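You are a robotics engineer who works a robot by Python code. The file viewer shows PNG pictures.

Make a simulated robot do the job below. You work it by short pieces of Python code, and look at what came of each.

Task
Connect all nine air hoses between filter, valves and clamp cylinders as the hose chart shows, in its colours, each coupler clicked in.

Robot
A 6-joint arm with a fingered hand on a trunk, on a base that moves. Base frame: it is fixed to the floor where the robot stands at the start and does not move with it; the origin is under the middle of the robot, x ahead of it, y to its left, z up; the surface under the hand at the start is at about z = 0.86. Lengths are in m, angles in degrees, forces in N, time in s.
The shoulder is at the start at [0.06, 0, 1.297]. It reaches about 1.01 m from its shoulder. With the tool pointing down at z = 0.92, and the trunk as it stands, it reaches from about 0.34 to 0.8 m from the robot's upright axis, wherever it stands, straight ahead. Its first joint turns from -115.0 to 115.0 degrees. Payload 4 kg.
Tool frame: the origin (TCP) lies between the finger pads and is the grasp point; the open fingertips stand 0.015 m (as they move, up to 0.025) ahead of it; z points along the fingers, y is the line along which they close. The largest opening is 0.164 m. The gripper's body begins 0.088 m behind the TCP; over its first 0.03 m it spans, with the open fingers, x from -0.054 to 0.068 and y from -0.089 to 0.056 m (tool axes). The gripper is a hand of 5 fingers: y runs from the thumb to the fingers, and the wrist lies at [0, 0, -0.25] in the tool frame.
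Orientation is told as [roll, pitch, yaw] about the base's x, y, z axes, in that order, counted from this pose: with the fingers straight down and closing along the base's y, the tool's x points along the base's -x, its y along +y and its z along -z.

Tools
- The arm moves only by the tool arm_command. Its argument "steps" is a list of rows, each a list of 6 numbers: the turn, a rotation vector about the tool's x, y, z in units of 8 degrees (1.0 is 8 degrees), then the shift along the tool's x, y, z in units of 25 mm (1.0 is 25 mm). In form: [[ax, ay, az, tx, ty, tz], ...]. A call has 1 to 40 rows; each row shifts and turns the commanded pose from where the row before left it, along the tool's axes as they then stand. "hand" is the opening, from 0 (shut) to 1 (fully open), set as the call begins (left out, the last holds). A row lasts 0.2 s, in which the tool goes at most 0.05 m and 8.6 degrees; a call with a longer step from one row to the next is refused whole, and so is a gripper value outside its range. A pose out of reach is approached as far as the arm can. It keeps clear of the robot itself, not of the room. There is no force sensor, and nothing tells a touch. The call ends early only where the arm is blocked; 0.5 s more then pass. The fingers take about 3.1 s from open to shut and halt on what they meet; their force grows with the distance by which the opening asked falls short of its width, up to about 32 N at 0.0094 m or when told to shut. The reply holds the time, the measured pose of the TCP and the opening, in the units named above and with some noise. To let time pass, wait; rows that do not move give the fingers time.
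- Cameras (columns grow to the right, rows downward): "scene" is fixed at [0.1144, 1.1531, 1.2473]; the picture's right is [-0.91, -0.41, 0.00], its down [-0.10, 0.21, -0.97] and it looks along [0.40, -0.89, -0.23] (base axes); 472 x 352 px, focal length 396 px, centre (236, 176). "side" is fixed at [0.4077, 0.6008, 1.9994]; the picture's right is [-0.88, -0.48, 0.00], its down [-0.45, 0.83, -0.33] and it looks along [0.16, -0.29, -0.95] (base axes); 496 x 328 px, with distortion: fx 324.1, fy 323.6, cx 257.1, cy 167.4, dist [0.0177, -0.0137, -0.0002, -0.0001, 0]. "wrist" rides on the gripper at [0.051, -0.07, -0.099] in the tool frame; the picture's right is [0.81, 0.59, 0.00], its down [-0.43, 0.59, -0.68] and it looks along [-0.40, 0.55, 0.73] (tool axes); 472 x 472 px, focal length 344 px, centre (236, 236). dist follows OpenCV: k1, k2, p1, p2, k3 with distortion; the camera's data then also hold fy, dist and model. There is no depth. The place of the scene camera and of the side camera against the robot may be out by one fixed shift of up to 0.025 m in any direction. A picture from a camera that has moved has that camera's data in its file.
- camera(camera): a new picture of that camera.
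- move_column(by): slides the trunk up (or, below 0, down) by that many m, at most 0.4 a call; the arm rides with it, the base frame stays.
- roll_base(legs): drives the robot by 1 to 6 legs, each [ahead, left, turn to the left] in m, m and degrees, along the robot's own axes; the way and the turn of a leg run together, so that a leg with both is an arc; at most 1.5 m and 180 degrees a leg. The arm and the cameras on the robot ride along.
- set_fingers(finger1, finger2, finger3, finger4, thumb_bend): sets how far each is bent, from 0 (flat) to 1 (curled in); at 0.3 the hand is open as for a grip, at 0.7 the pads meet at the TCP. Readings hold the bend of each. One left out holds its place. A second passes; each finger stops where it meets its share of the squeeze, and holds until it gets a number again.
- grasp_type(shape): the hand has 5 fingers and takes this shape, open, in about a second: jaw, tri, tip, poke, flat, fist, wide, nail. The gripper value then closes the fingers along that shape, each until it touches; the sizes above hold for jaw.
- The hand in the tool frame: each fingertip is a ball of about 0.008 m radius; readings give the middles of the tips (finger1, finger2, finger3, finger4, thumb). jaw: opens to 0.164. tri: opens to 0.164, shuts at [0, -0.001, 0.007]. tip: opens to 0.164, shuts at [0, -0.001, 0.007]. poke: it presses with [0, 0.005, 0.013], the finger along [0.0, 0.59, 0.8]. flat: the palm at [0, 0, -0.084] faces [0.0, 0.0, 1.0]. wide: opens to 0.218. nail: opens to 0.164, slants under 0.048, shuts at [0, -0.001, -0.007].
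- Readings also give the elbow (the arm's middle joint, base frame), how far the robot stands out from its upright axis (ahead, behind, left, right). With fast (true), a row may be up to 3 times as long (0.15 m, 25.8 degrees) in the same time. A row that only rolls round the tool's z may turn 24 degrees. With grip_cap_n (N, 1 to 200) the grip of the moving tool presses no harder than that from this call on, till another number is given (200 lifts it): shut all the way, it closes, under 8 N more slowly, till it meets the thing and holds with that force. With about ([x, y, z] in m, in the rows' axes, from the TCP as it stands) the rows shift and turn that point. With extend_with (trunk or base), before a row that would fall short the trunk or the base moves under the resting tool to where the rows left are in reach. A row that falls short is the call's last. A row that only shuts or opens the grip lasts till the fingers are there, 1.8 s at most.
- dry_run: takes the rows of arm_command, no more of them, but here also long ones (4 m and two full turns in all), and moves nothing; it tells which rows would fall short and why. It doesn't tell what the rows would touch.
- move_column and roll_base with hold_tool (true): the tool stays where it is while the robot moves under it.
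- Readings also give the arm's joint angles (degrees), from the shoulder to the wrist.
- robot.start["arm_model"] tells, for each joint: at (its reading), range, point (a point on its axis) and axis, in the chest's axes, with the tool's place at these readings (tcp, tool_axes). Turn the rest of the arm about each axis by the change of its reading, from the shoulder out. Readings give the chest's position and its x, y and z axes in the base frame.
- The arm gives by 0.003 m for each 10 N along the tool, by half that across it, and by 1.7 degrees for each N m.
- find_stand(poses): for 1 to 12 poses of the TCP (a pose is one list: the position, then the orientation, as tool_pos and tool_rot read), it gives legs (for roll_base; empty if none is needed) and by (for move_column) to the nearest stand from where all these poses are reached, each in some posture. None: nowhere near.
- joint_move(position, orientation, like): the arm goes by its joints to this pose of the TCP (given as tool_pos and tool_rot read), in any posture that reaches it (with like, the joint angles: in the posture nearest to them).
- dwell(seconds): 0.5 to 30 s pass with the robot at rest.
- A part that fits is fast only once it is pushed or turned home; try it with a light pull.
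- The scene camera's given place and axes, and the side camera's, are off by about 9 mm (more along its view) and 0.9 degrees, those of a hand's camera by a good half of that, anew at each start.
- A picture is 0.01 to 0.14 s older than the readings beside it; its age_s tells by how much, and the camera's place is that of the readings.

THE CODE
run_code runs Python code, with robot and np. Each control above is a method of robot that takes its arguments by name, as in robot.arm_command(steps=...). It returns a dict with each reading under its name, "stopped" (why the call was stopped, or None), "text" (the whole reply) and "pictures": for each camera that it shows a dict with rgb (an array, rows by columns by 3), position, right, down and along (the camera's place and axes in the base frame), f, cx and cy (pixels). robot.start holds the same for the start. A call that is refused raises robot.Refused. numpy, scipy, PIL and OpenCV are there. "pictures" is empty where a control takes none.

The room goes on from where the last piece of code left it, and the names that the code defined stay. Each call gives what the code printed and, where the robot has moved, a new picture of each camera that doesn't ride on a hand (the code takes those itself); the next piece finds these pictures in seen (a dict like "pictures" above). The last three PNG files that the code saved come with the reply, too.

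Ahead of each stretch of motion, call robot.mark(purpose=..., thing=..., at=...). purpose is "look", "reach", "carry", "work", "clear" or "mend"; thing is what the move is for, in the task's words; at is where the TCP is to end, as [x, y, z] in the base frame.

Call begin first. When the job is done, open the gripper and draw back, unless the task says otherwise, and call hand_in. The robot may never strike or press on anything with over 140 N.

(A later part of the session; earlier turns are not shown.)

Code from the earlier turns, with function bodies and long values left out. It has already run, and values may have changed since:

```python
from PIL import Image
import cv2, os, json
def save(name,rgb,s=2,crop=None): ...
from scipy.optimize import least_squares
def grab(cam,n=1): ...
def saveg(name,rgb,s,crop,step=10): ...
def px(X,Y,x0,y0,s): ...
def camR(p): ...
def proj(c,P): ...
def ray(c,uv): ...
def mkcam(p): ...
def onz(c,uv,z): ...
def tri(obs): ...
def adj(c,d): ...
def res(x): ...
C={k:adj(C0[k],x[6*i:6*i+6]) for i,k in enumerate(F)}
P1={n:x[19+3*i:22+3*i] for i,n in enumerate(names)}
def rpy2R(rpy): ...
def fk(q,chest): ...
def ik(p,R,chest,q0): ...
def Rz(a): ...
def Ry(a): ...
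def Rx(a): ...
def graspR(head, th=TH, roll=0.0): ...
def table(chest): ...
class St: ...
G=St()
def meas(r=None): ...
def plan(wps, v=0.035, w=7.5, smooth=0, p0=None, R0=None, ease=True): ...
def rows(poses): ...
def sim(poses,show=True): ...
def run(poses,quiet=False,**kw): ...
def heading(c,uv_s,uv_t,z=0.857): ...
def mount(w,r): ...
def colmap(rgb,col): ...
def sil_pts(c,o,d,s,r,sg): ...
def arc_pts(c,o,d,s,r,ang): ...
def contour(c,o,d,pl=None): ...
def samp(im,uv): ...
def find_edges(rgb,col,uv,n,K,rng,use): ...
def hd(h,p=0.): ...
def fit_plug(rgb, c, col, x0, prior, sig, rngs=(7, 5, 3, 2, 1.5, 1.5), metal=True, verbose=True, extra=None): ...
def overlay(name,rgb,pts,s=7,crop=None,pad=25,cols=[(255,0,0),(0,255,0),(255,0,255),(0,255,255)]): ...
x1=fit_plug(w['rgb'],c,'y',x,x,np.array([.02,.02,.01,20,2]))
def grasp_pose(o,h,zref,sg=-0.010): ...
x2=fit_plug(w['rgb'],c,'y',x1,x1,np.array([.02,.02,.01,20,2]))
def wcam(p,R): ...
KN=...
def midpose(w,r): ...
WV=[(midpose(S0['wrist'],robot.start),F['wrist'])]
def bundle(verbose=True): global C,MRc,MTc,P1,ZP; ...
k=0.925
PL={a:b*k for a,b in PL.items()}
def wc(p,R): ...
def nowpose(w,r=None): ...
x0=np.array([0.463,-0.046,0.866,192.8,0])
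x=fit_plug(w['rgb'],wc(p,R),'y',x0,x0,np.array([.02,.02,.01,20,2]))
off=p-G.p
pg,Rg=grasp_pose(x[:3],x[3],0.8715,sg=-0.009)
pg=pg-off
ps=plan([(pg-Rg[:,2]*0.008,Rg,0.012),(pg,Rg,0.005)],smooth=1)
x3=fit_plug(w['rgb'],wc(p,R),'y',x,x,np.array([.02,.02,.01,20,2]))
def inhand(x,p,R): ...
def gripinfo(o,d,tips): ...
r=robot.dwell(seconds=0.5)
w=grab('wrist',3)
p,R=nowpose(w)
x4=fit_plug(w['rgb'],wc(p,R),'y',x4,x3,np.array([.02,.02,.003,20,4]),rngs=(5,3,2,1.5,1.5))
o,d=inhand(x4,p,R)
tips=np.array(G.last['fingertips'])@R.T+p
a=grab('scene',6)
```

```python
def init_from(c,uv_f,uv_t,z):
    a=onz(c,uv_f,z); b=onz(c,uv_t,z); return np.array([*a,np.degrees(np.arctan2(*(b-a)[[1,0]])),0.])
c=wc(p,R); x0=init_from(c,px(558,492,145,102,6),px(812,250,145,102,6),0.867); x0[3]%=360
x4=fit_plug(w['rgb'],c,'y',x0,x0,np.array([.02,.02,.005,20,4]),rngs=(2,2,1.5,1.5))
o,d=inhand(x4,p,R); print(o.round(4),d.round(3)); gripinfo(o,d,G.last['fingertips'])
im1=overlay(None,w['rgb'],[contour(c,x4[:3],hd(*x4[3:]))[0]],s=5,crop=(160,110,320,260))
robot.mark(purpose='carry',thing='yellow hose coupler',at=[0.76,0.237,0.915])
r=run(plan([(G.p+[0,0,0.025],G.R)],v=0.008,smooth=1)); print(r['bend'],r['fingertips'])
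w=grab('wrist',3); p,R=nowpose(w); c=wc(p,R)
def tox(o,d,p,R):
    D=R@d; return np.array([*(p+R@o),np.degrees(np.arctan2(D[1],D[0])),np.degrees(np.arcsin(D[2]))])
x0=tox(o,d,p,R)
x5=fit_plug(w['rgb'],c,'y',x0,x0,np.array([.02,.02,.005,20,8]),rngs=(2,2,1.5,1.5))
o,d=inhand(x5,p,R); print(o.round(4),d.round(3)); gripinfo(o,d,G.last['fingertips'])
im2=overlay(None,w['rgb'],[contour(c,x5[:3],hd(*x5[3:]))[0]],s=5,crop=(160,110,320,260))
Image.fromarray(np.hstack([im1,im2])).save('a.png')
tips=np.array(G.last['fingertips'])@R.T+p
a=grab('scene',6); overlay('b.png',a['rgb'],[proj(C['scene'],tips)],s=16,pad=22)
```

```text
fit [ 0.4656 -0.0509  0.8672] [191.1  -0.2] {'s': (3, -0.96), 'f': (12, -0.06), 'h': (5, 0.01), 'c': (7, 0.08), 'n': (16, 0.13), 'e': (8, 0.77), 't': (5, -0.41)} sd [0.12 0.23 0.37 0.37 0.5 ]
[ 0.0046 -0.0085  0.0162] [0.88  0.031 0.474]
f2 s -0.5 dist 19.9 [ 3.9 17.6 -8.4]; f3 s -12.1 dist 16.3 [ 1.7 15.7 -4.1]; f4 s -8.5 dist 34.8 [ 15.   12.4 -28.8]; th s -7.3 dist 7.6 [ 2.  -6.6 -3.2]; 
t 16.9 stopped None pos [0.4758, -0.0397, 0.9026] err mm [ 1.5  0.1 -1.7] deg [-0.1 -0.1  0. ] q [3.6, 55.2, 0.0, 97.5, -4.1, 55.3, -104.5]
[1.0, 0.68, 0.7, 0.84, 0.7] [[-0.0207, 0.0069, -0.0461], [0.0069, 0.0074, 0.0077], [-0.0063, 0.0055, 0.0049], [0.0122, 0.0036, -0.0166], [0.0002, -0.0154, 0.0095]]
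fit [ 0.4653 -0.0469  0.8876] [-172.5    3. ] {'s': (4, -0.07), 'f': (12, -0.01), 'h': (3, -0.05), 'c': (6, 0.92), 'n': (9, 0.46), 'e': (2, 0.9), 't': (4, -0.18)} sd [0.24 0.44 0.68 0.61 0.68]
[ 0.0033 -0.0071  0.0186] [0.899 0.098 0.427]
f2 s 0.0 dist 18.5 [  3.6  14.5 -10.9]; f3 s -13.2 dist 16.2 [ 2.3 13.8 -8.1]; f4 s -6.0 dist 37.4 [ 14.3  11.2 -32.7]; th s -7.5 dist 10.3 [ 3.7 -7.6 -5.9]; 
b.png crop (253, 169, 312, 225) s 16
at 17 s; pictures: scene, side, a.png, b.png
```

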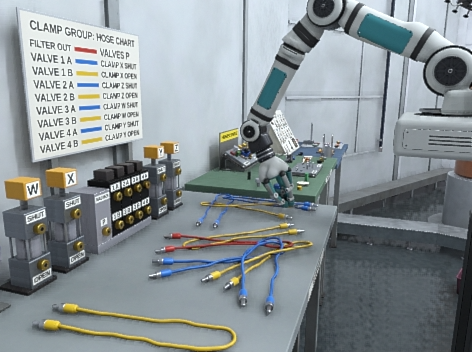

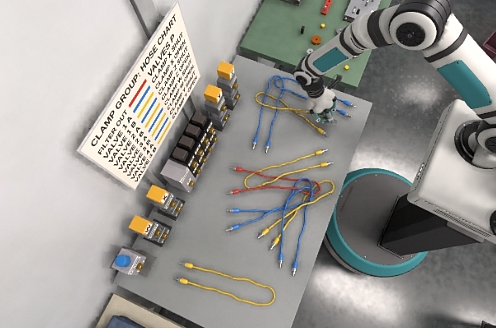

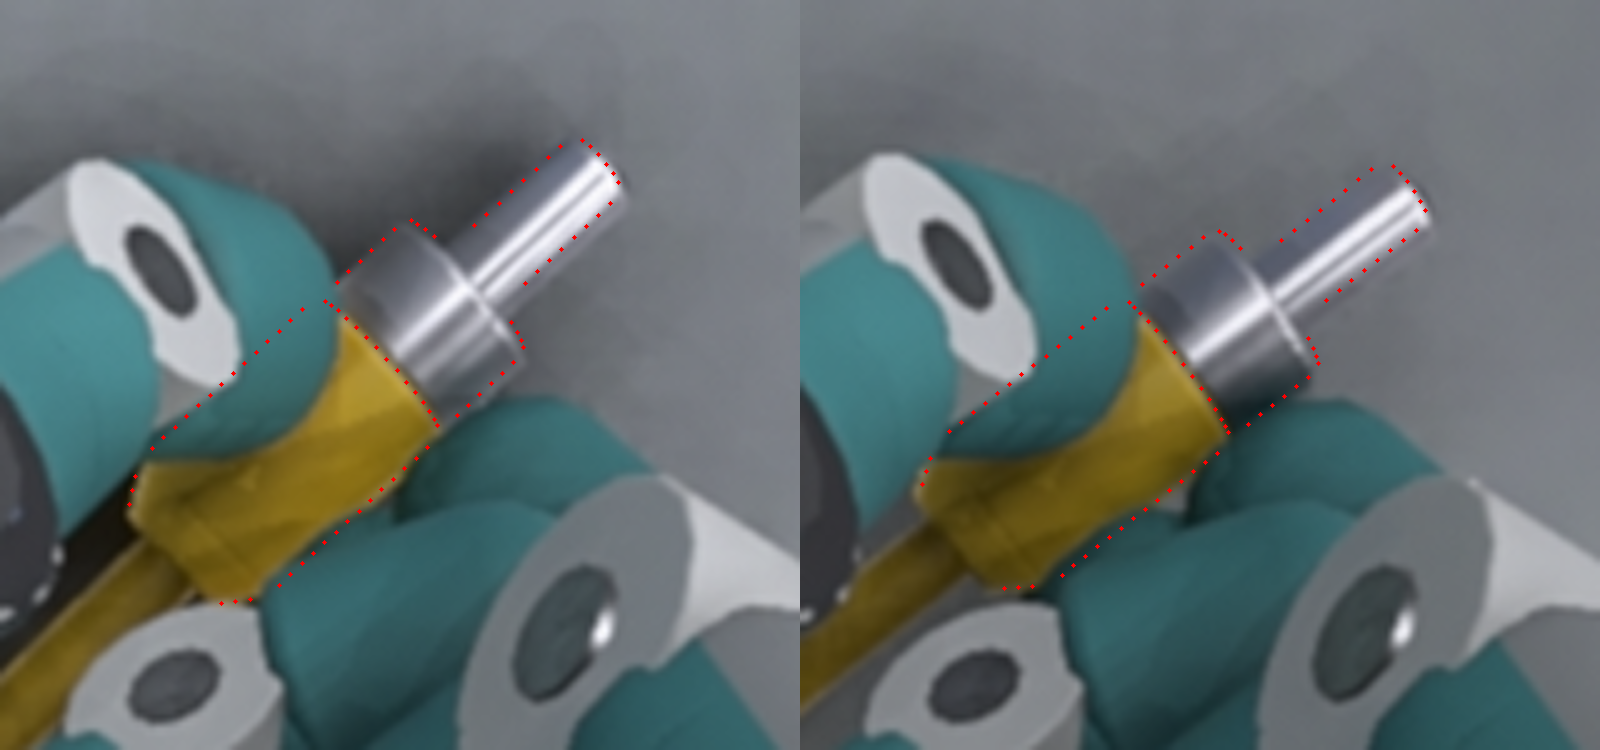

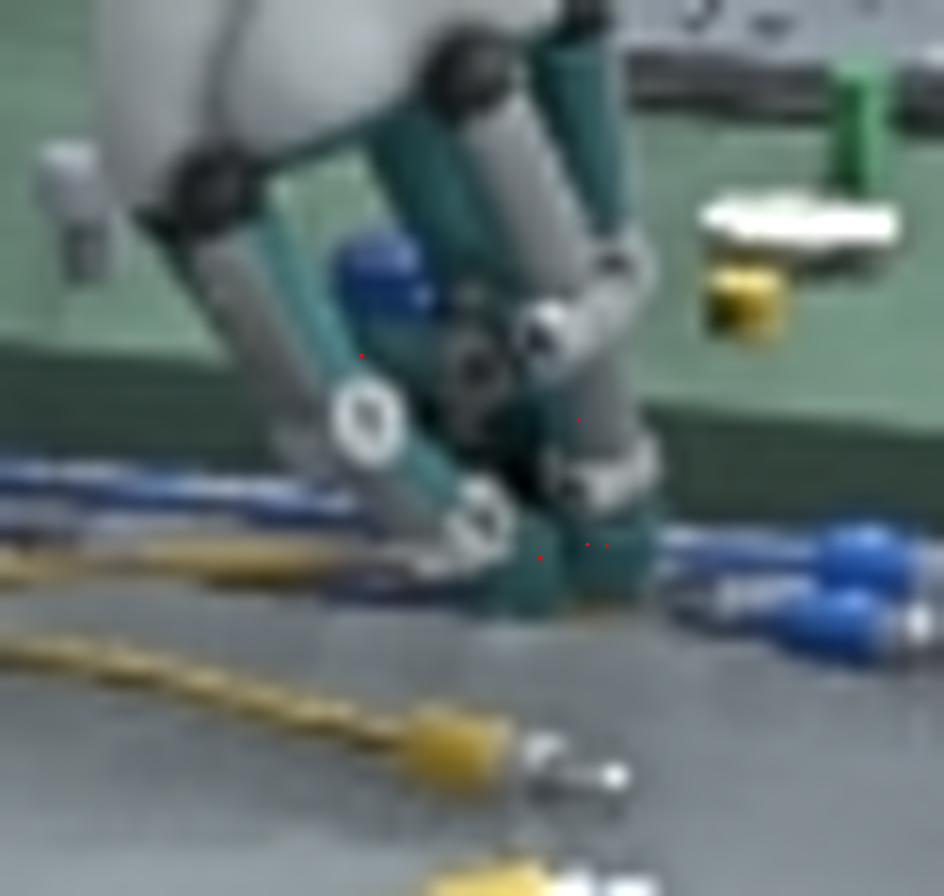

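```python
AX=hd(5.3)
def alignR(d,ax=None,roll=0.):
    ax=AX if ax is None else ax
    d=d/np.linalg.norm(d); y=np.array([0,-1.,0]); y=y-(y@d)*d; y/=np.linalg.norm(y); Bt=np.stack([d,y,np.cross(d,y)],1)
    l=np.cross([0,0,1.],ax); l/=np.linalg.norm(l); Bw=np.stack([ax,l,np.cross(ax,l)],1)@Rx(roll)
    return Bw@Bt.T
def port_pose(P,o,d,gap,roll=0.):
    R=alignR(d,roll=roll); return P-AX*gap-R@(o+d*PL['s_tip']),R
d=np.array([0.895,0.11,0.43]); d/=np.linalg.norm(d)
pe,Re=port_pose(P1['B4'],o,d,0.025)
wps=[(np.array([0.50,0.02,0.95]),graspR(165)),(np.array([0.57,0.15,0.965]),graspR(85)),(pe-AX*0.04+[0,0,0.015],Re),(pe,Re,0.015)]
ps=plan(wps,v=0.03,w=8,smooth=2.5); sim(ps); print(robot.dry_run(steps=rows(ps))['text'])
r=run(ps); print(r['bend'],r['fingertips'])
w=grab('wrist',3); p,R=nowpose(w); c=wc(p,R); G.views.append((w,r))
x0=tox(o,d,p,R)
overlay('a.png',w['rgb'],[contour(c,x0[:3],hd(*x0[3:]))[0],proj(c,np.array([P1[n] for n in ['B4','A4','B3','B2','A3']]))],s=2.5,crop=(0,0,472,472))
```

```text
rows 29 min [ -20.   44.    0.   81.  -19.    7. -103.] max [  3.  60.   0. 107.  68.  60. 116.] end [-20.  60.   0.  81. -15.  14. 111.] err 0.0 maxstep 42.7
every row is in reach
fingertips at the last pose, as now bent (base frame): [[0.707, 0.213, 0.957], [0.755, 0.221, 0.92], [0.742, 0.221, 0.916], [0.748, 0.224, 0.943], [0.745, 0.244, 0.915]]
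t 23.4 stopped None pos [0.7444, 0.2289, 0.9226] err mm [ 1.7  1.7 -0.9] deg [-0.1 -0.2  0.1] q [-19.5, 60.1, 0.0, 80.9, -14.2, 13.8, 110.7]
[1.0, 0.68, 0.7, 0.84, 0.74] [[-0.0207, 0.0069, -0.0461], [0.0069, 0.0074, 0.0077], [-0.0061, 0.0074, 0.0062], [0.0122, 0.0036, -0.0166], [-0.0004, -0.0137, 0.0092]]
a.png crop (0, 0, 472, 472) s 2.5
at 23 s; pictures: scene, side, a.png
```

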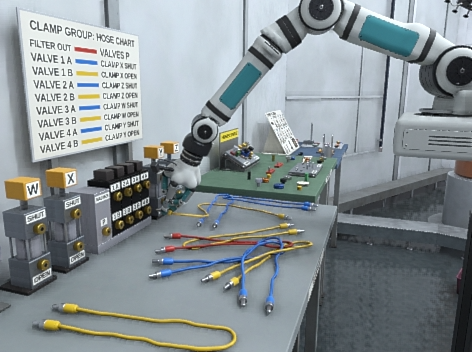

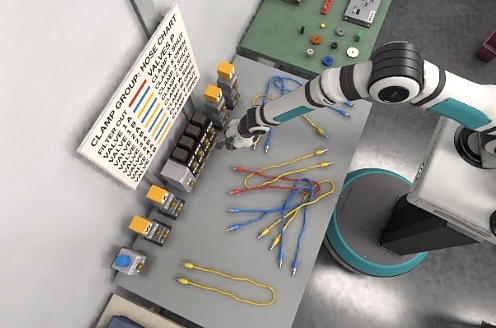

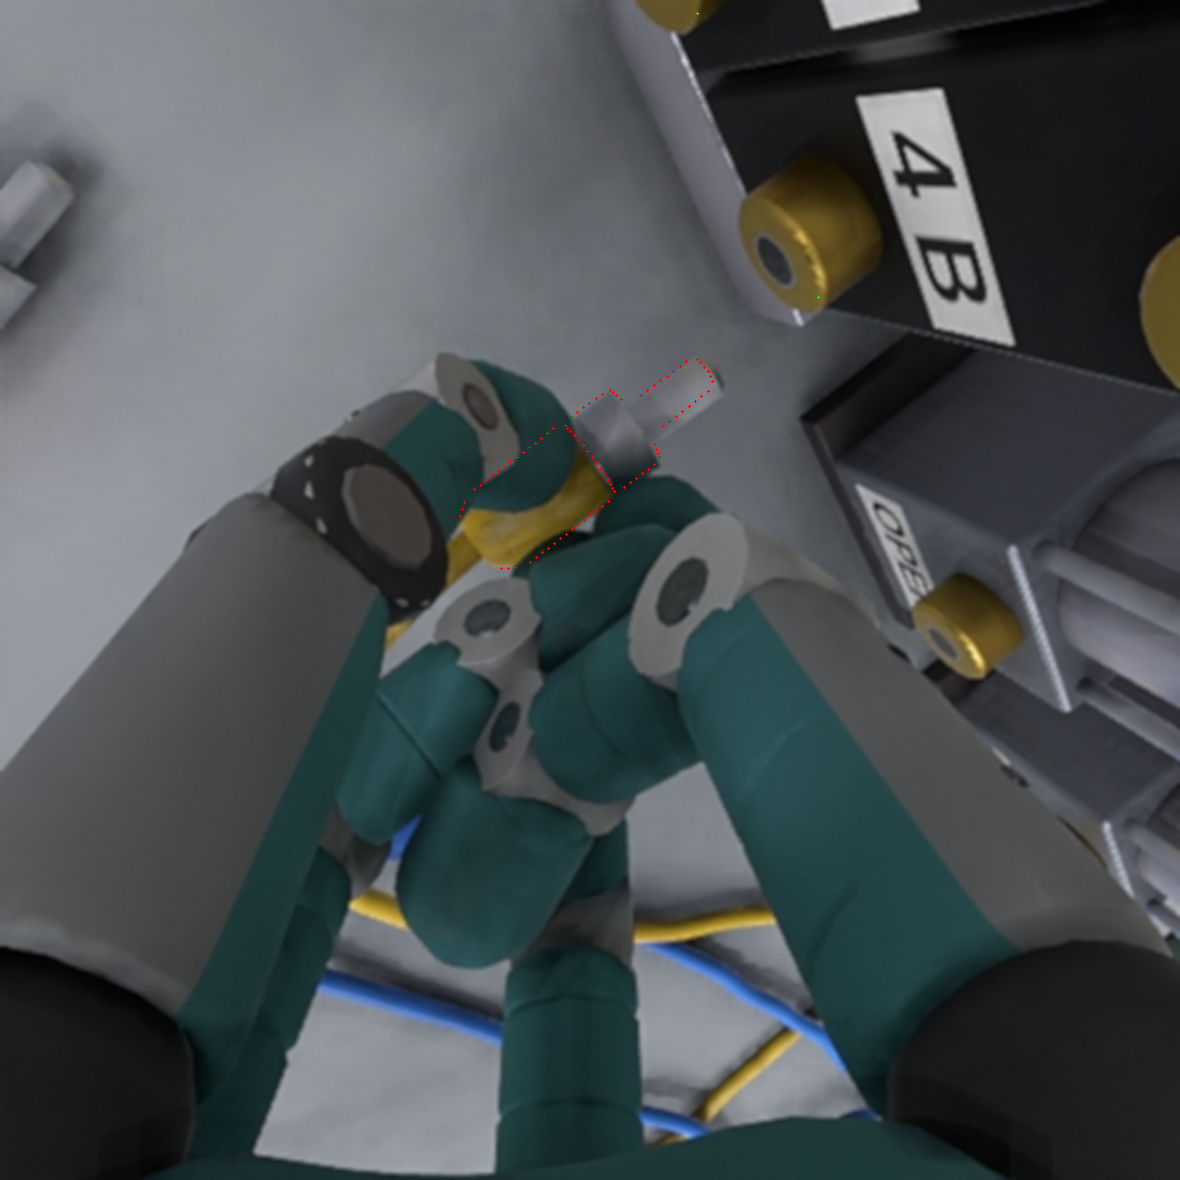

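```python
w=grab('wrist',8)
def enh(rgb,lo=20,hi=170): return np.clip((rgb.astype(np.float32)-lo)*255/(hi-lo),0,255).astype(np.uint8)
save('a.png',enh(w['rgb']),7,(175,55,365,240))
save('b.png',enh(w['rgb']),10,(350,215,430,285))
a=grab('scene',8); b=grab('side',8); G.fix2=(a,b,G.last)
tips=np.array(G.last['fingertips'])@R.T+p
im1=overlay(None,a['rgb'],[proj(C['scene'],tips),proj(C['scene'],P1['B4'])],s=12,crop=(135,180,200,235))
im2=overlay(None,b['rgb'],[proj(C['side'],tips),proj(C['side'],P1['B4'])],s=12,crop=(200,110,260,165))
Image.fromarray(np.hstack([im1,im2])).save('c.png')
```

```text
at 23 s; pictures: a.png, b.png, c.png
```

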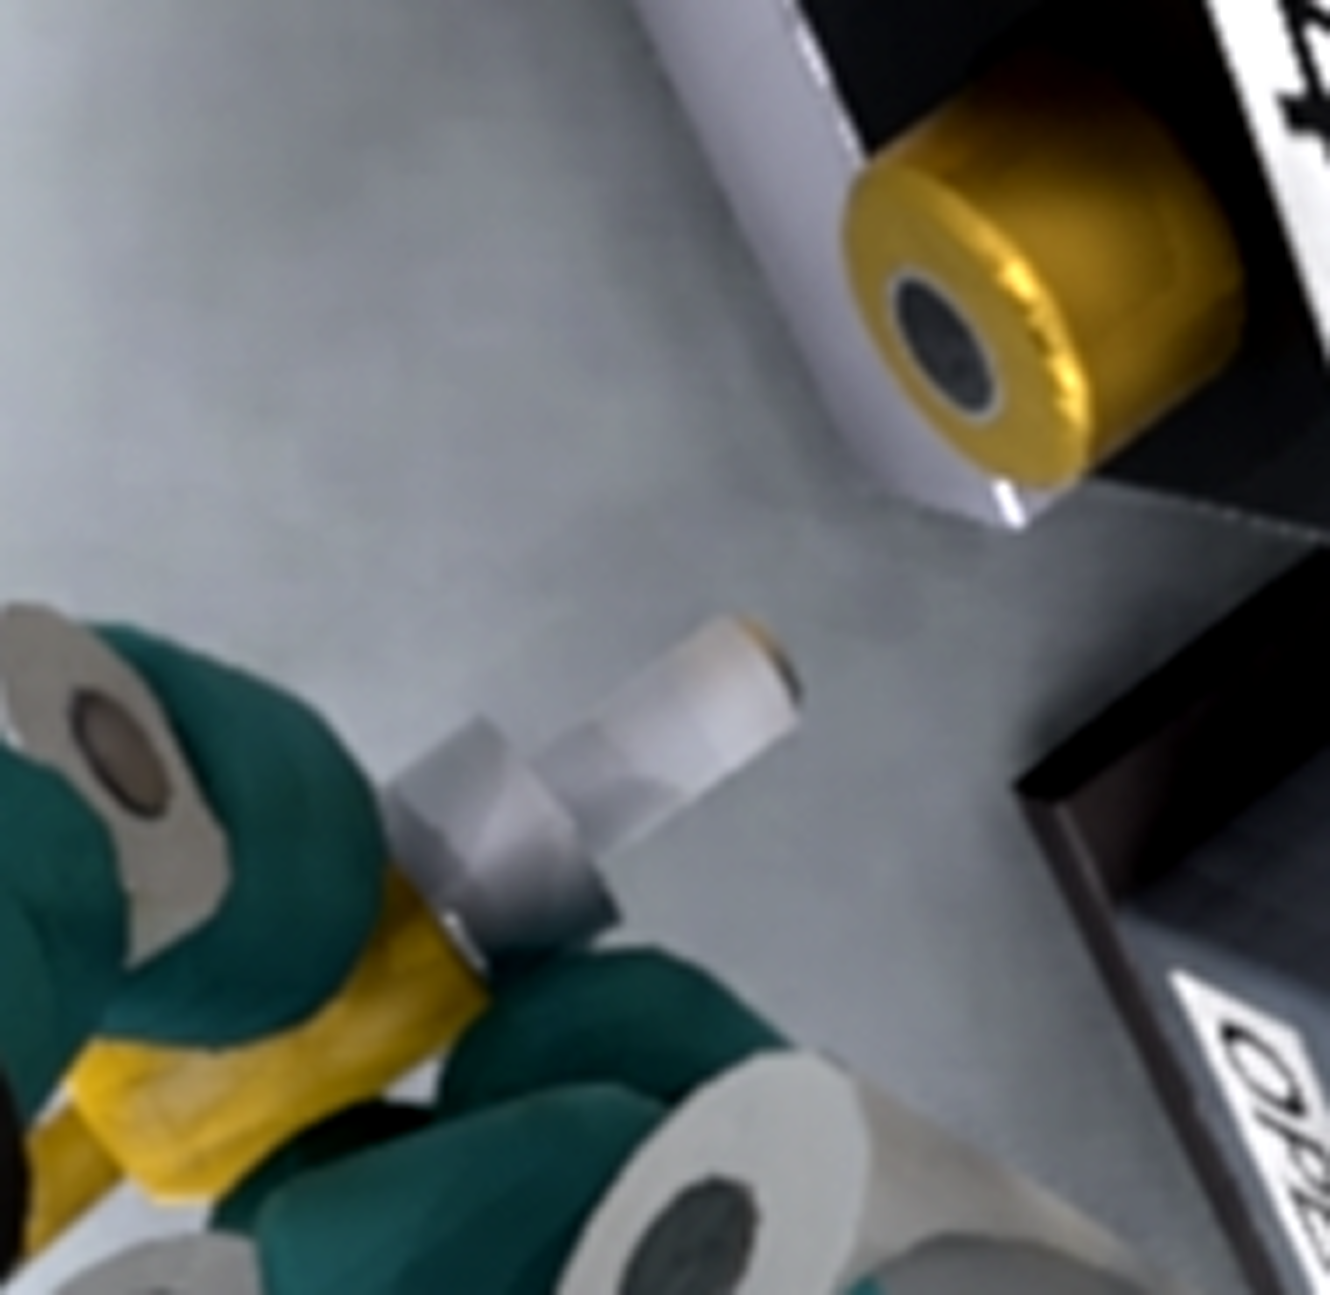

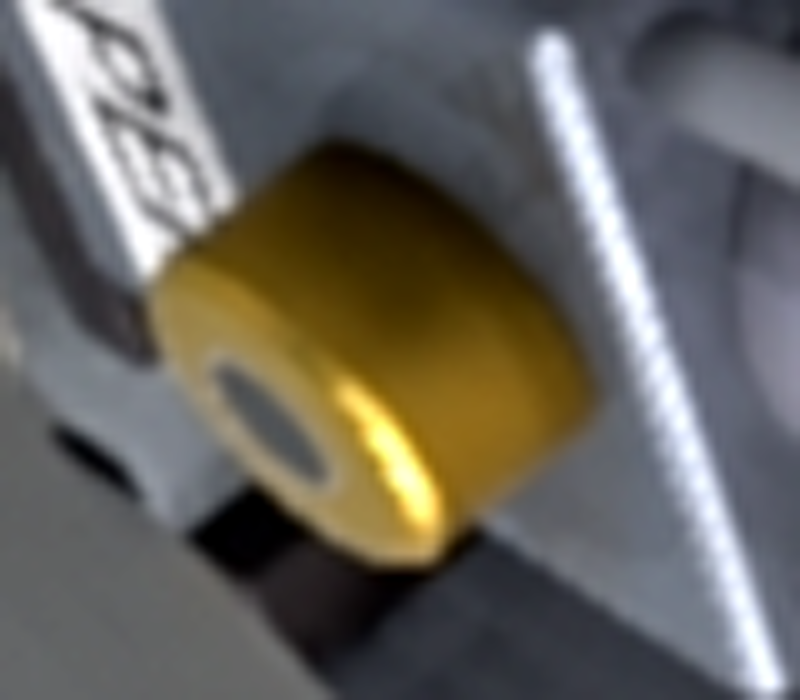

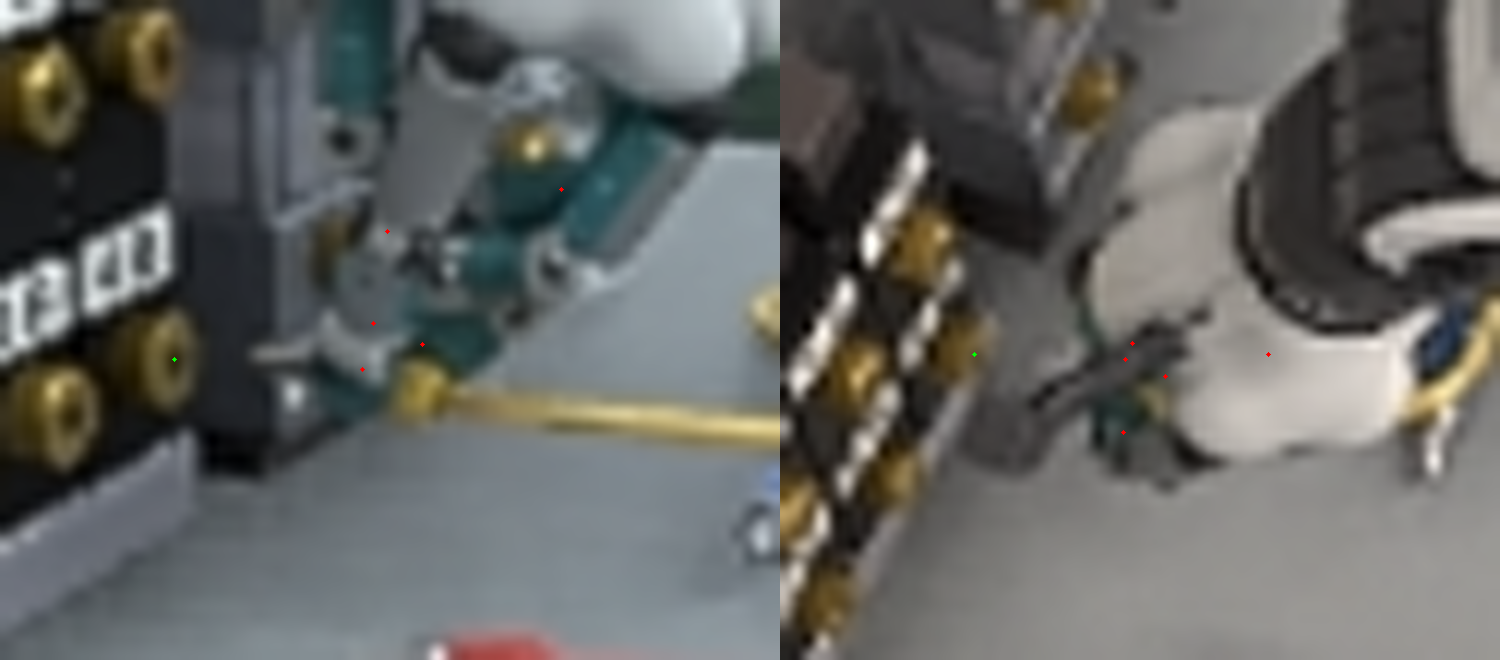

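```python
WV.append((midpose(w,G.last),{'B4':px(944,345,175,55,7),'YO':px(270,423,350,215,10)}))
KN+=[('scene',tips[4],px(355,375,135,180,12)),('side',tips[4],px(338,425,200,110,12))]
MT0,MR0=MTc.copy(),MRc.copy()
def reexp(o,d,mt0,mr0): 
    return MTc+MRc@mr0.T@(o-mt0), MRc@mr0.T@d
bundle()
o,d=reexp(o,d,MT0,MR0)
c=wc(p,R); x0=tox(o,d,p,R)
print(x0)
x0b=x0.copy()
def init_depth(c,uv_f,uv_t,depth,pitch_dir):
    v=ray(c,uv_f); a=c['t']+v*depth/(v@c['R'][:,2]); b=onz(c,uv_t,a[2]+0.024*np.sin(np.radians(pitch_dir)))
    return np.array([*a,np.degrees(np.arctan2(*(b-a)[[1,0]])),pitch_dir])
x0=init_depth(c,px(425,910,175,55,7),px(772,660,175,55,7),(x0[:3]-c['t'])@c['R'][:,2],x0[4])
x6=fit_plug(w['rgb'],c,'y',x0,x0,np.array([.02,.02,.005,20,8]),rngs=(2,2,1.5,1.5,1.5))
o,d=inhand(x6,p,R); print(o.round(4),d.round(3)); gripinfo(o,d,G.last['fingertips'])
tips=np.array(G.last['fingertips'])@R.T+p
overlay('a.png',enh(w['rgb']),[contour(c,x6[:3],hd(*x6[3:]))[0],proj(c,tips[[1,2,4]]),proj(c,P1['B4'])],s=7,crop=(175,55,365,240))
axp=x6[:3]+np.outer([-0.023,0,0.0237],hd(*x6[3:]))
overlay('b.png',a['rgb'],[proj(C['scene'],axp),proj(C['scene'],P1['B4'])],s=20,crop=(140,195,190,225))
```

```text
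rms 0.6 
 [[  9.5 -27.2   4.9  -0.9   0.2   0.2]
 [  8.6 -16.8   3.8   0.6  -0.7   0.6]
 [  0.9   3.9  -2.5   0.7   0.2  -0.1]] 
sd mount [1.2  1.22 1.37 0.2  0.19 0.24] ZP 0.8682 0.0012
[[-0.  -0.7 -0.3 -0.2  0.  -0. ]
 [ 0.4  0.4 -0.   0.  -0.  -0. ]
 [-0.3 -0.1  0.  -0.   0.  -0. ]
 [ 0.2 -0.6  0.4 -0.  -0.   0. ]]
F [0.7504 0.735  0.9846]
WS [0.7602 0.6265 0.9847]
WO [0.7609 0.6264 0.9097]
XS [0.77   0.5278 0.9846]
XO [0.7706 0.5268 0.9098]
P [0.7798 0.4303 0.9097]
A1 [0.784  0.3794 0.9847]
A2 [0.7886 0.3346 0.9846]
A3 [0.7925 0.2898 0.9847]
A4 [0.7964 0.2448 0.9845]
B1 [0.7838 0.3793 0.9098]
B2 [0.7886 0.3346 0.9097]
B3 [0.7926 0.29   0.9097]
B4 [0.7974 0.2453 0.9096]
YS [0.8066 0.1506 0.9847]
YO [0.8065 0.1504 0.9099]
ZS [0.8164 0.0529 0.9848]
ZO [0.8165 0.0516 0.9097]
Yd1 [ 0.474 -0.04   0.868]
[0.7555841  0.23382713 0.90883991 5.64271857 0.26118942]
fit [0.7548 0.235  0.9117] [2.7 4.8] {'s': (14, 0.13), 'f': (9, -0.09), 'h': (3, -0.2), 'c': (12, 0.35), 'n': (8, -0.28), 'e': (7, 0.58), 't': (6, -0.24)} sd [0.18 0.33 0.61 0.53 0.71]
[ 0.0054 -0.0039  0.0145] [0.922 0.157 0.354]
f2 s 0.8 dist 13.3 [ 0.8 11.2 -7.1]; f3 s -11.7 dist 13.8 [-0.7 13.2 -4.1]; f4 s -3.5 dist 32.5 [ 10.1   8.1 -29.8]; th s -8.7 dist 9.0 [ 2.3 -8.4 -2.2]; 
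a.png crop (175, 55, 365, 240) s 7
b.png crop (140, 195, 190, 225) s 20
at 23 s; pictures: a.png, b.png
```

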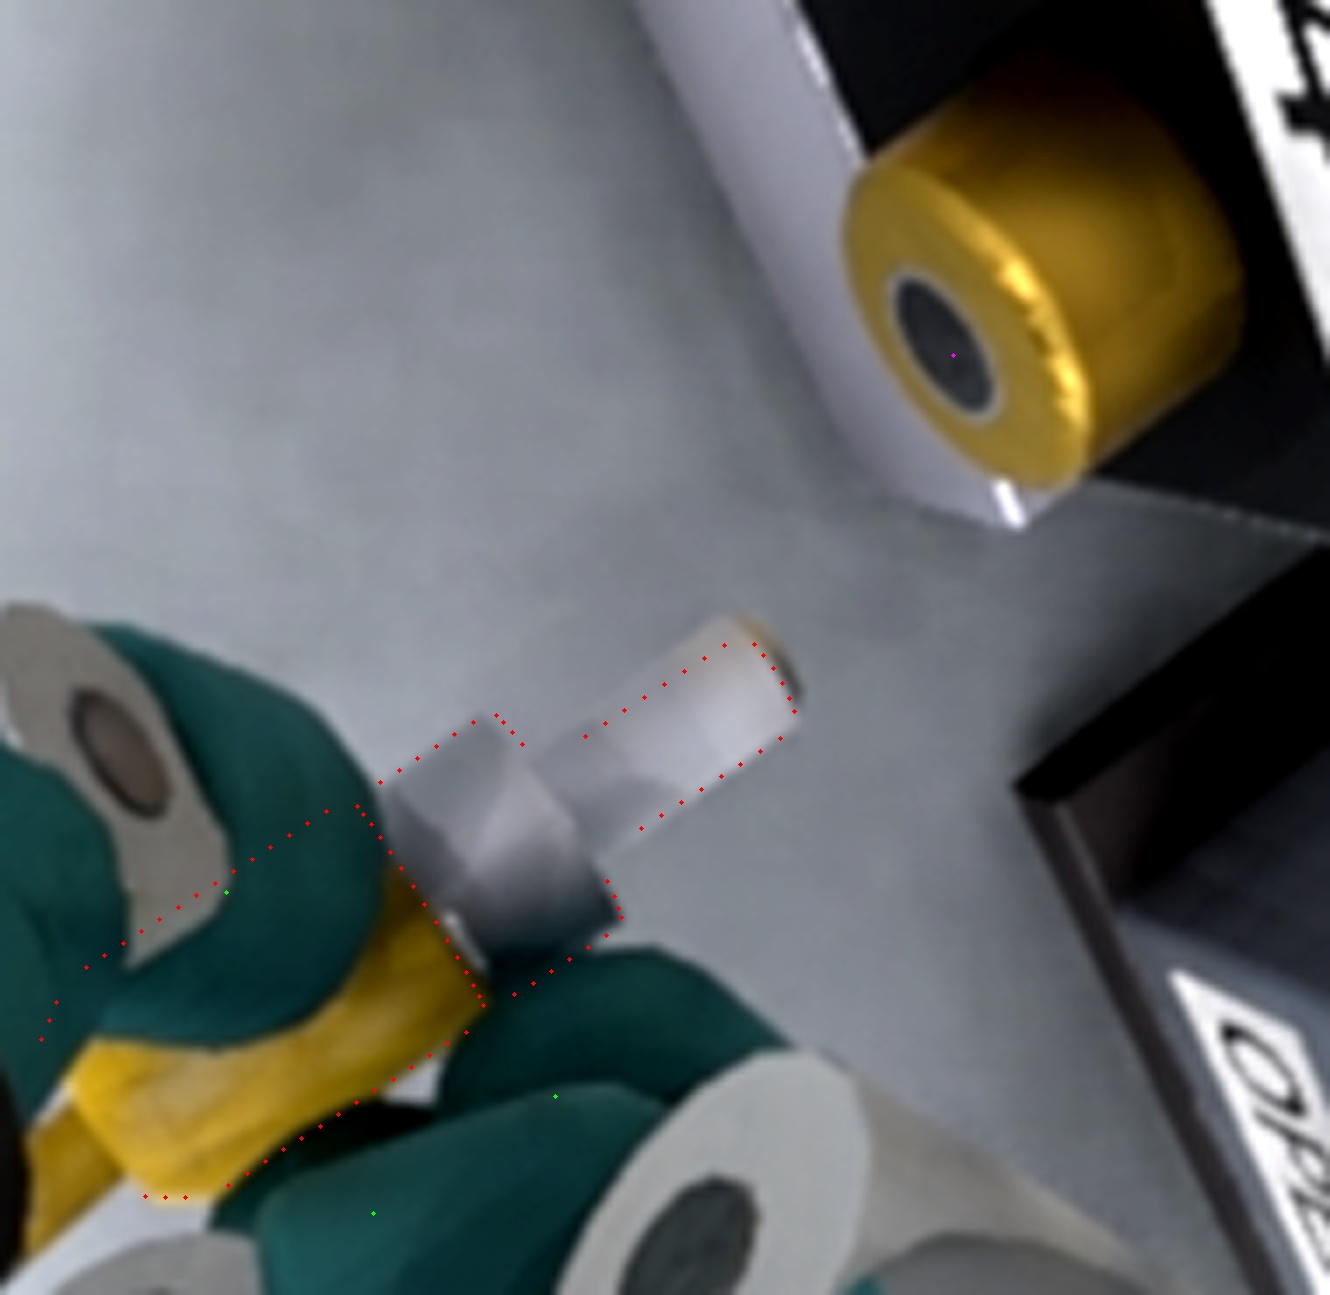

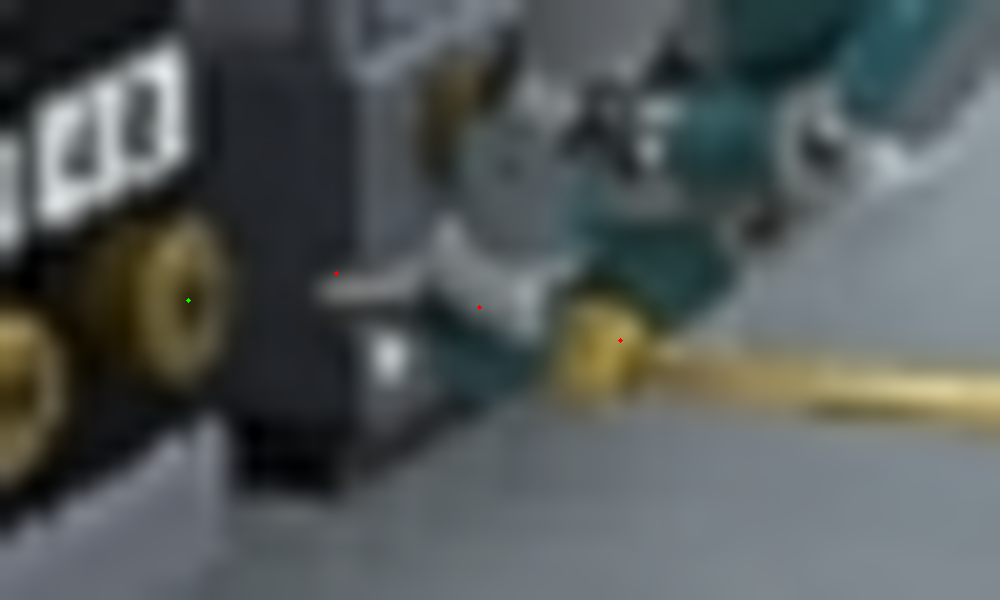

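```python
def contour(c,o,d,pl=None):
    pl=pl or PL; Ps=[];Ns=[];K=[]
    def add(P,N,k): Ps.append(P);Ns.append(np.broadcast_to(N,P.shape));K.extend([k]*len(P))
    for sg in (1,-1):
        add(*sil_pts(c,o,d,np.linspace(pl['s_ch']+.001,-0.001,14),np.full(14,pl['rs']),sg),'s')
        add(*sil_pts(c,o,d,np.linspace(0.0015,pl['s_col']-0.001,7),np.full(7,pl['rc']),sg),'c')
        add(*sil_pts(c,o,d,np.linspace(pl['s_col']+0.003,pl['s_tip']-0.001,10),np.full(10,pl['rn']),sg),'n')
        f=np.linspace(0.25,0.75,4); P,n=sil_pts(c,o,d,pl['s_rear']+f*(pl['s_ch']-pl['s_rear']),pl['r_rear']+f*(pl['rs']-pl['r_rear']),sg); add(P,0.8*n-0.6*d,'h')
    a=np.radians(np.linspace(-65,65,15)); add(arc_pts(c,o,d,0,pl['rs']-0.0002,a),d,'f')
    front=(c['t']-(o+pl['s_col']*d))@d>0
    a=np.radians(np.concatenate([np.linspace(-66,-38,5),np.linspace(38,66,5)])); add(arc_pts(c,o,d,pl['s_col'],pl['rc'],a+(np.pi if front else 0)),d,'e')
    front=(c['t']-(o+pl['s_tip']*d))@d>0
    a=np.radians(np.linspace(-45,45,7)); add(arc_pts(c,o,d,pl['s_tip'],pl['rn']-0.0004,a+(np.pi if front else 0)),d,'t')
    P=np.vstack(Ps);N=np.vstack(Ns); uv=proj(c,P); n=proj(c,P+1e-4*N)-uv; n/=np.linalg.norm(n,axis=1,keepdims=True)
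    return uv,n,np.array(K)
def tealmask(f): return ((f[...,1]-f[...,0])/(f[...,1]+f[...,0]+5)>0.13)&(f[...,1]>f[...,2]*0.86)
def find_edges(rgb,col,uv,n,K,rng,use):
    cm=colmap(rgb,col); f=rgb.astype(np.float32); teal=tealmask(f).astype(np.float32)
    if col=='b': cm=np.where(teal>0,np.minimum(cm,5),cm)
    cm=np.maximum(cm,0)
    t=np.arange(-rng-2.5,rng+2.51,0.25); tg=np.stack([-n[:,1],n[:,0]],1)
    Qs=[uv[:,None]+t[None,:,None]*n[:,None]+k*tg[:,None] for k in (-0.8,0,0.8)]
    S=lambda im: np.mean([samp(im,Q) for Q in Qs],0)
    A=S(cm); Cc=np.stack([S(np.log(np.minimum(f[...,k],200)+15)) for k in range(3)],-1); T=S(teal)
    pts=np.zeros_like(uv); W=np.zeros(len(uv)); m=10
    for i in range(len(uv)):
        if K[i] not in use: continue
        if K[i] in 'sfh':
            a=A[i]; g=a[:-2*m]-a[2*m:]; g2=-(a[m+2:len(a)-m+2]-a[m-2:len(a)-m-2]); j=np.argmax(g2+0.2*g)+m
            hi=a[j-m+2]; lo=a[j+m-2]
            if hi-lo<18 or hi<22 or lo>0.5*hi or j==m or j==len(a)-m-1: continue
            mid=(hi+lo)/2; k=j-m+2+np.argmax(a[j-m+2:j+m]<mid); tt=t[k-1]+0.25*(a[k-1]-mid)/(a[k-1]-a[k]+1e-6)
            W[i]=(0.15 if tt<0 else 0.4) if T[i,j:j+m].max()>0.5 else 1
        else:
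            a=Cc[i]; g=np.linalg.norm(a[m+3:len(a)-m+3]-a[m-3:len(a)-m-3],axis=1)/1.73
            pk=[j for j in range(1,len(g)-1) if g[j]>=g[j-1] and g[j]>g[j+1] and g[j]>0.02]
            if not pk: continue
            j=max(pk,key=lambda j:np.sqrt(min(g[j],0.25))*np.exp(-0.5*(t[j+m]/(0.7*rng))**2))
            tt=t[j+m]+0.25*0.5*(g[j-1]-g[j+1])/(g[j-1]-2*g[j]+g[j+1]-1e-9)
            W[i]=min(1,0.35+g[j]*5)*(0.3 if T[i,j:j+2*m].max()>0.5 else 1)
        pts[i]=uv[i]+tt*n[i]
    return pts,W
wA,wB=G.views[0][0],G.views[1][0]; wC=w
cams=[wc(*midpose(*G.views[0])),wc(*midpose(*G.views[1])),wc(p,R)]
imgs=[wA['rgb'],wB['rgb'],wC['rgb']]
PL.update(rs=0.0075,rc=0.0071,rn=0.0034,s_rear=-0.0235,r_rear=0.0047,s_ch=-0.0195,s_col=0.0094,s_tip=0.024)
xs=[init_from(cams[0],proj(mkcam(wA),x1[:3])[0],proj(mkcam(wA),x1[:3]+0.025*hd(*x1[3:]))[0],0.868),init_from(cams[1],proj(mkcam(wB),x2[:3])[0],proj(mkcam(wB),x2[:3]+0.025*hd(*x2[3:]))[0],0.868),
    init_depth(c,px(420,905,175,55,7),px(770,660,175,55,7),(x6[:3]-c['t'])@c['R'][:,2]+0.005,3)]
keys=['rc','rn','s_rear','r_rear','s_ch','s_col','s_tip']; sc=np.array([1e-3,1e-3,1e-3,1,1]); PL0=dict(PL)
for it in range(6):
    E=[]
    for cc,im,xx in zip(cams,imgs,xs):
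        uv,n,K=contour(cc,xx[:3],hd(*xx[3:])); E.append(find_edges(im,'y',uv,n,K,2 if it<3 else 1.5,'sfhcnet'))
    def f(y):
        pl=dict(PL); pl.update(zip(keys,y[15:]*1e-3)); r=[]
        for i in range(3):
            xx=y[5*i:5*i+5]*sc; u,nn,_=contour(cams[i],xx[:3],hd(*xx[3:]),pl); e=((u-E[i][0])*nn).sum(1)*E[i][1]/0.3; r+=list(e/np.sqrt(1+(e/2)**2))
            if i<2: r.append(xx[4]/0.7)
        r+=[(y[15+k]-PL0[keys[k]]*1e3)/0.5 for k in range(7)]
        return np.array(r)
    s=least_squares(f,np.concatenate([xx/sc for xx in xs]+[[PL[k]*1e3 for k in keys]]))
    xs=[s.x[5*i:5*i+5]*sc for i in range(3)]; PL.update(zip(keys,s.x[15:]*1e-3))
print({k:round(v*1e3,2) for k,v in PL.items()}); print(np.array(xs).round(4)); print(np.sqrt(np.diag(np.linalg.inv(s.jac.T@s.jac))).round(2))
ims=[]
for i in range(3):
    uv,n,K=contour(cams[i],xs[i][:3],hd(*xs[i][3:])); m=uv.mean(0).astype(int); ims.append(overlay(None,enh(imgs[i],20,200),[uv,E[i][0][E[i][1]>0.2]],s=6,crop=(m[0]-60,m[1]-55,m[0]+60,m[1]+55)))
Image.fromarray(np.hstack(ims[1:])).save('a.png')
x6=xs[2]; o,d=inhand(x6,p,R); print(o.round(4),d.round(3)); gripinfo(o,d,G.last['fingertips'])
axp=x6[:3]+np.outer([-0.023,0,0.0237],hd(*x6[3:]))
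overlay('b.png',a['rgb'],[proj(C['scene'],axp),proj(C['scene'],P1['B4'])],s=20,crop=(140,195,190,225))
```

```text
{'rs': 7.5, 'rc': np.float64(7.54), 'rn': np.float64(3.91), 's_rear': np.float64(-23.74), 'r_rear': np.float64(5.03), 's_ch': np.float64(-19.48), 's_col': np.float64(9.3), 's_tip': np.float64(24.57)}
[[ 4.611000e-01 -4.150000e-02  8.634000e-01 -1.681141e+02  3.233000e-01]
 [ 4.627000e-01 -4.070000e-02  8.650000e-01 -1.680517e+02  1.260000e-01]
 [ 7.563000e-01  2.314000e-01  9.047000e-01  6.615400e+00  6.761900e+00]]
[0.19 0.12 0.47 0.17 0.47 0.11 0.18 0.35 0.25 0.44 0.14 0.27 0.52 0.47
 0.67 0.04 0.03 0.41 0.3  0.17 0.05 0.12]
[ 0.003  -0.0001  0.0211] [0.942 0.09  0.325]
f2 s -0.0 dist 15.8 [  3.9   7.5 -13.4]; f3 s -12.8 dist 14.1 [  2.9   8.6 -10.8]; f4 s -3.3 dist 38.8 [ 12.3   4.  -36.6]; th s -8.3 dist 16.4 [  4.4 -12.9  -9.2]; 
b.png crop (140, 195, 190, 225) s 20
at 23 s; pictures: a.png, b.png
```

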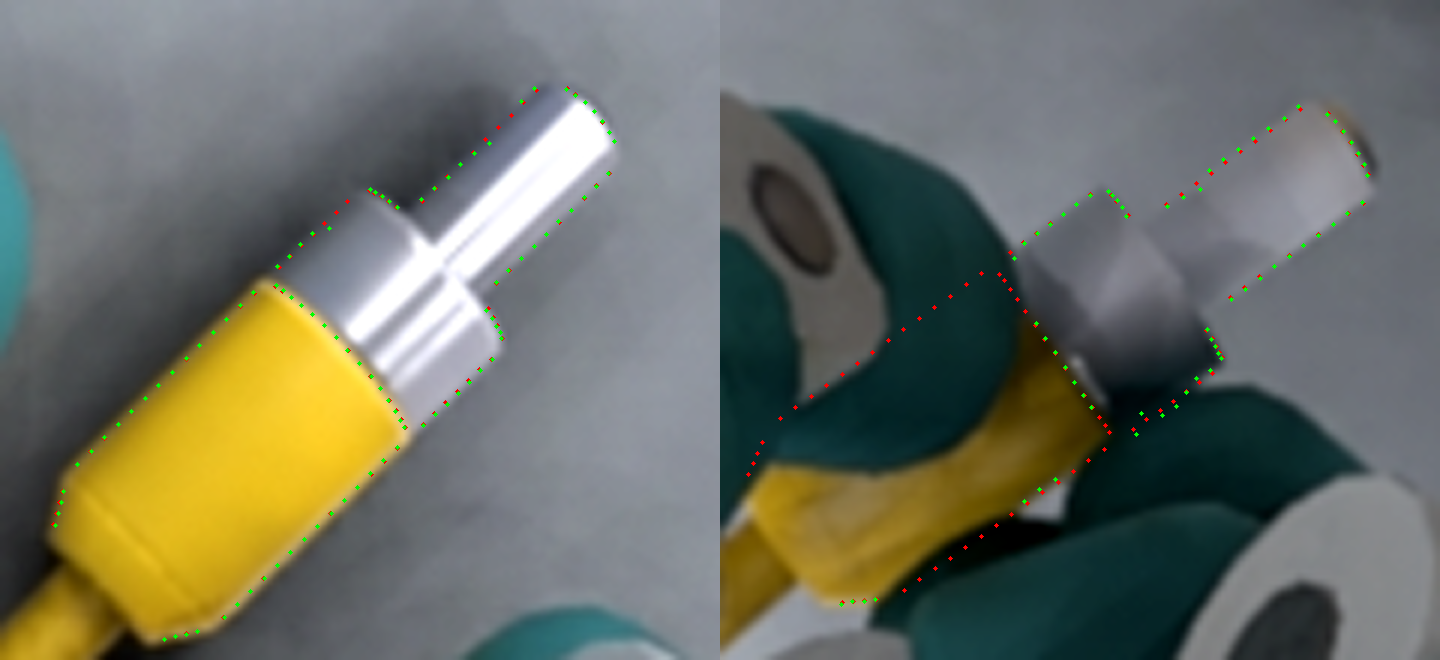

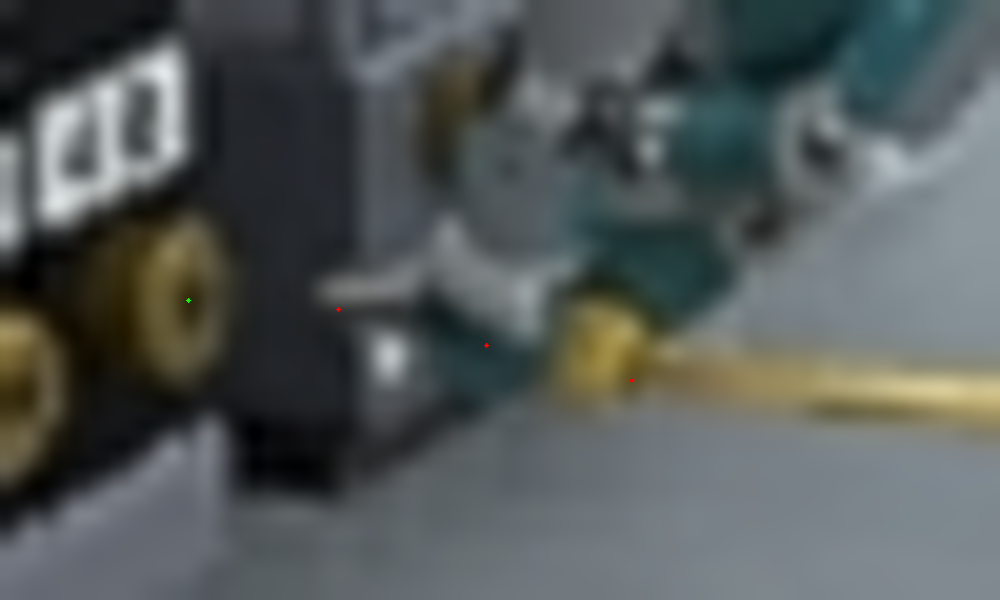

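```python
PL={k:float(v)*0.974 for k,v in PL.items()}
SK=dict(ro=0.0105,rd=0.0045,be=0.0008)
def sock_contour(c,P,sk=None,ax=None):
    sk=sk or SK; ax=AX if ax is None else ax; Ps=[];Ns=[];K=[]
    def add(Q,N,k): Ps.append(Q);Ns.append(np.broadcast_to(N,Q.shape));K.extend([k]*len(Q))
    for sg in (1,-1): add(*sil_pts(c,P,ax,np.linspace(0.002,0.007,6),np.full(6,sk['ro']),sg),'o')
    a=np.radians(np.linspace(115,245,14)); Q=arc_pts(c,P,ax,sk['be'],sk['ro']-0.0002,a); add(Q,Q-P-sk['be']*ax-0.01*ax,'r')
    a=np.radians(np.linspace(0,345,24)); Q=arc_pts(c,P,ax,0,sk['rd'],a); add(Q,P-Q,'d')
    Q=np.vstack(Ps);N=np.vstack(Ns); uv=proj(c,Q); K=np.array(K)
    n=proj(c,Q+1e-2*N)-uv
    for k in 'rd':
        i=np.where(K==k)[0]; tg=np.gradient(uv[i],axis=0); nn=np.stack([-tg[:,1],tg[:,0]],1); n[i]=nn*np.sign((nn*n[i]).sum(1))[:,None]
    n/=np.linalg.norm(n,axis=1,keepdims=True)
    return uv,n,K
def sock_edges(rgb,uv,n,K,rng):
    f=rgb.astype(np.float32); cm=np.maximum(0,(f[...,0]+f[...,1])/2-f[...,2]); cm=cm/(f.mean(2)+25)*100
    t=np.arange(-rng-2.5,rng+2.51,0.25); A=samp(cm,uv[:,None]+t[None,:,None]*n[:,None]); pts=uv.copy(); W=np.zeros(len(uv)); m=10
    for i in range(len(uv)):
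        a=A[i]; g2=-(a[m+3:len(a)-m+3]-a[m-3:len(a)-m-3]); j=np.argmax(g2)+m; hi=a[j-m+2]; lo=a[j+m-2]
        if hi-lo<18 or lo>0.5*hi or j==m or j==len(a)-m-1: continue
        mid=(hi+lo)/2; k=j-m+2+np.argmax(a[j-m+2:j+m]<mid); pts[i]=uv[i]+(t[k-1]+0.25*(a[k-1]-mid)/(a[k-1]-a[k]+1e-6))*n[i]; W[i]=1
    return pts,W
def fit_sock(rgb,c,P0,sig=(0.004,0.004,0.002),rngs=(6,4,3,2,1.5),dims=False,avoid=None,verbose=True):
    P=np.array(P0,float); sk=dict(SK); ks=['ro','rd','be']
    for rng in rngs:
        uv,n,K=sock_contour(c,P,sk); pts,W=sock_edges(rgb,uv,n,K,rng)
        if avoid is not None:
            hull=cv2.convexHull(avoid.astype(np.float32)); W=W*np.array([cv2.pointPolygonTest(hull,(float(u[0]),float(u[1])),True)<-2 for u in uv])
        def f(y):
            s2=dict(zip(ks,y[3:]*1e-3)) if dims else sk
            u,nn,_=sock_contour(c,y[:3]*1e-3,s2); e=((u-pts)*nn).sum(1)*W/0.3; e=e/np.sqrt(np.sqrt(1+(e/2)**2)) if rng>2 else e/np.sqrt(1+(e/2)**2)
            return np.concatenate([e,(y[:3]*1e-3-P0)/np.array(sig)])
        s=least_squares(f,np.concatenate([P*1e3]+([[sk[k]*1e3 for k in ks]] if dims else []))); P=s.x[:3]*1e-3
        if dims: sk=dict(zip(ks,s.x[3:]*1e-3))
    u,nn,_=sock_contour(c,P,sk); e=((u-pts)*nn).sum(1)
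    if verbose: print('sock',P.round(4),'d',((P-P0)*1e3).round(1),{k:(int(W[K==k].sum()),round(float(np.median(e[(K==k)&(W>0)])),2) if W[K==k].any() else None) for k in 'ord'},'sd',np.sqrt(np.diag(np.linalg.inv(s.jac.T@s.jac))).round(2))
    return (P,sk) if dims else P
Pb,sk=fit_sock(w['rgb'],c,P1['B4'],sig=(0.003,0.003,0.0001),dims=True); print(sk); SK.update(sk)
Py=fit_sock(w['rgb'],c,P1['YO'],sig=(0.005,0.005,0.005))
x6=fit_plug(w['rgb'],c,'y',x6+[0,0.002,0.003,0,0],x6,np.array([.02,.02,.005,20,8]),rngs=(2,2,1.5,1.5,1.5))
o,d=inhand(x6,p,R); print(o.round(4),d.round(3)); gripinfo(o,d,G.last['fingertips'])
def relerr(x,P):
    tip=x[:3]+PL['s_tip']*hd(*x[3:]); v=Rz(5.3).T@(tip-P); print('tip-sock along,left,up mm',(v*1e3).round(1),'yaw %.1f pitch %.1f'%((x[3]-5.3+180)%360-180,x[4])); return v
relerr(x6,Pb)
overlay('a.png',enh(w['rgb']),[contour(c,x6[:3],hd(*x6[3:]))[0],sock_contour(c,Pb)[0],sock_contour(c,Py)[0]],s=5,crop=(175,55,420,280))
axp=x6[:3]+np.outer([-0.023,0,0.0237],hd(*x6[3:]))
overlay('b.png',a['rgb'],[proj(C['scene'],axp),proj(C['scene'],Pb)],s=20,crop=(140,195,190,225))
```

```text
sock [0.797  0.246  0.9096] d [-0.4  0.8  0. ] {'o': (12, -0.01), 'r': (14, 0.04), 'd': (24, 0.01)} sd [0.06 0.05 0.1  0.04 0.04 0.06]
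{'ro': np.float64(0.010111872870652664), 'rd': np.float64(0.005053674752268388), 'be': np.float64(0.0007985242579757682)}
sock [0.8074 0.1491 0.9079] d [ 0.9 -1.2 -2. ] {'o': (10, -0.02), 'r': (5, -0.04), 'd': (11, -0.0)} sd [0.37 0.7  0.62]
fit [0.7557 0.2331 0.9082] [6.5 6.7] {'s': (3, 0.51), 'f': (7, -0.02), 'h': (4, -0.06), 'c': (14, 0.16), 'n': (20, -0.22), 'e': (10, 0.08), 't': (7, -0.11)} sd [0.14 0.23 0.4  0.48 0.62]
[ 0.0043 -0.0018  0.0179] [0.941 0.092 0.326]
f2 s -0.0 dist 14.0 [  2.6   9.2 -10.2]; f3 s -12.8 dist 12.9 [ 1.6 10.4 -7.5]; f4 s -3.3 dist 35.7 [ 11.    5.7 -33.4]; th s -8.4 dist 13.0 [  3.2 -11.1  -6. ]; 
tip-sock along,left,up mm [-18.6  -8.6   1.4] yaw 1.2 pitch 6.7
a.png crop (175, 55, 420, 280) s 5
b.png crop (140, 195, 190, 225) s 20
at 23 s; pictures: a.png, b.png
```

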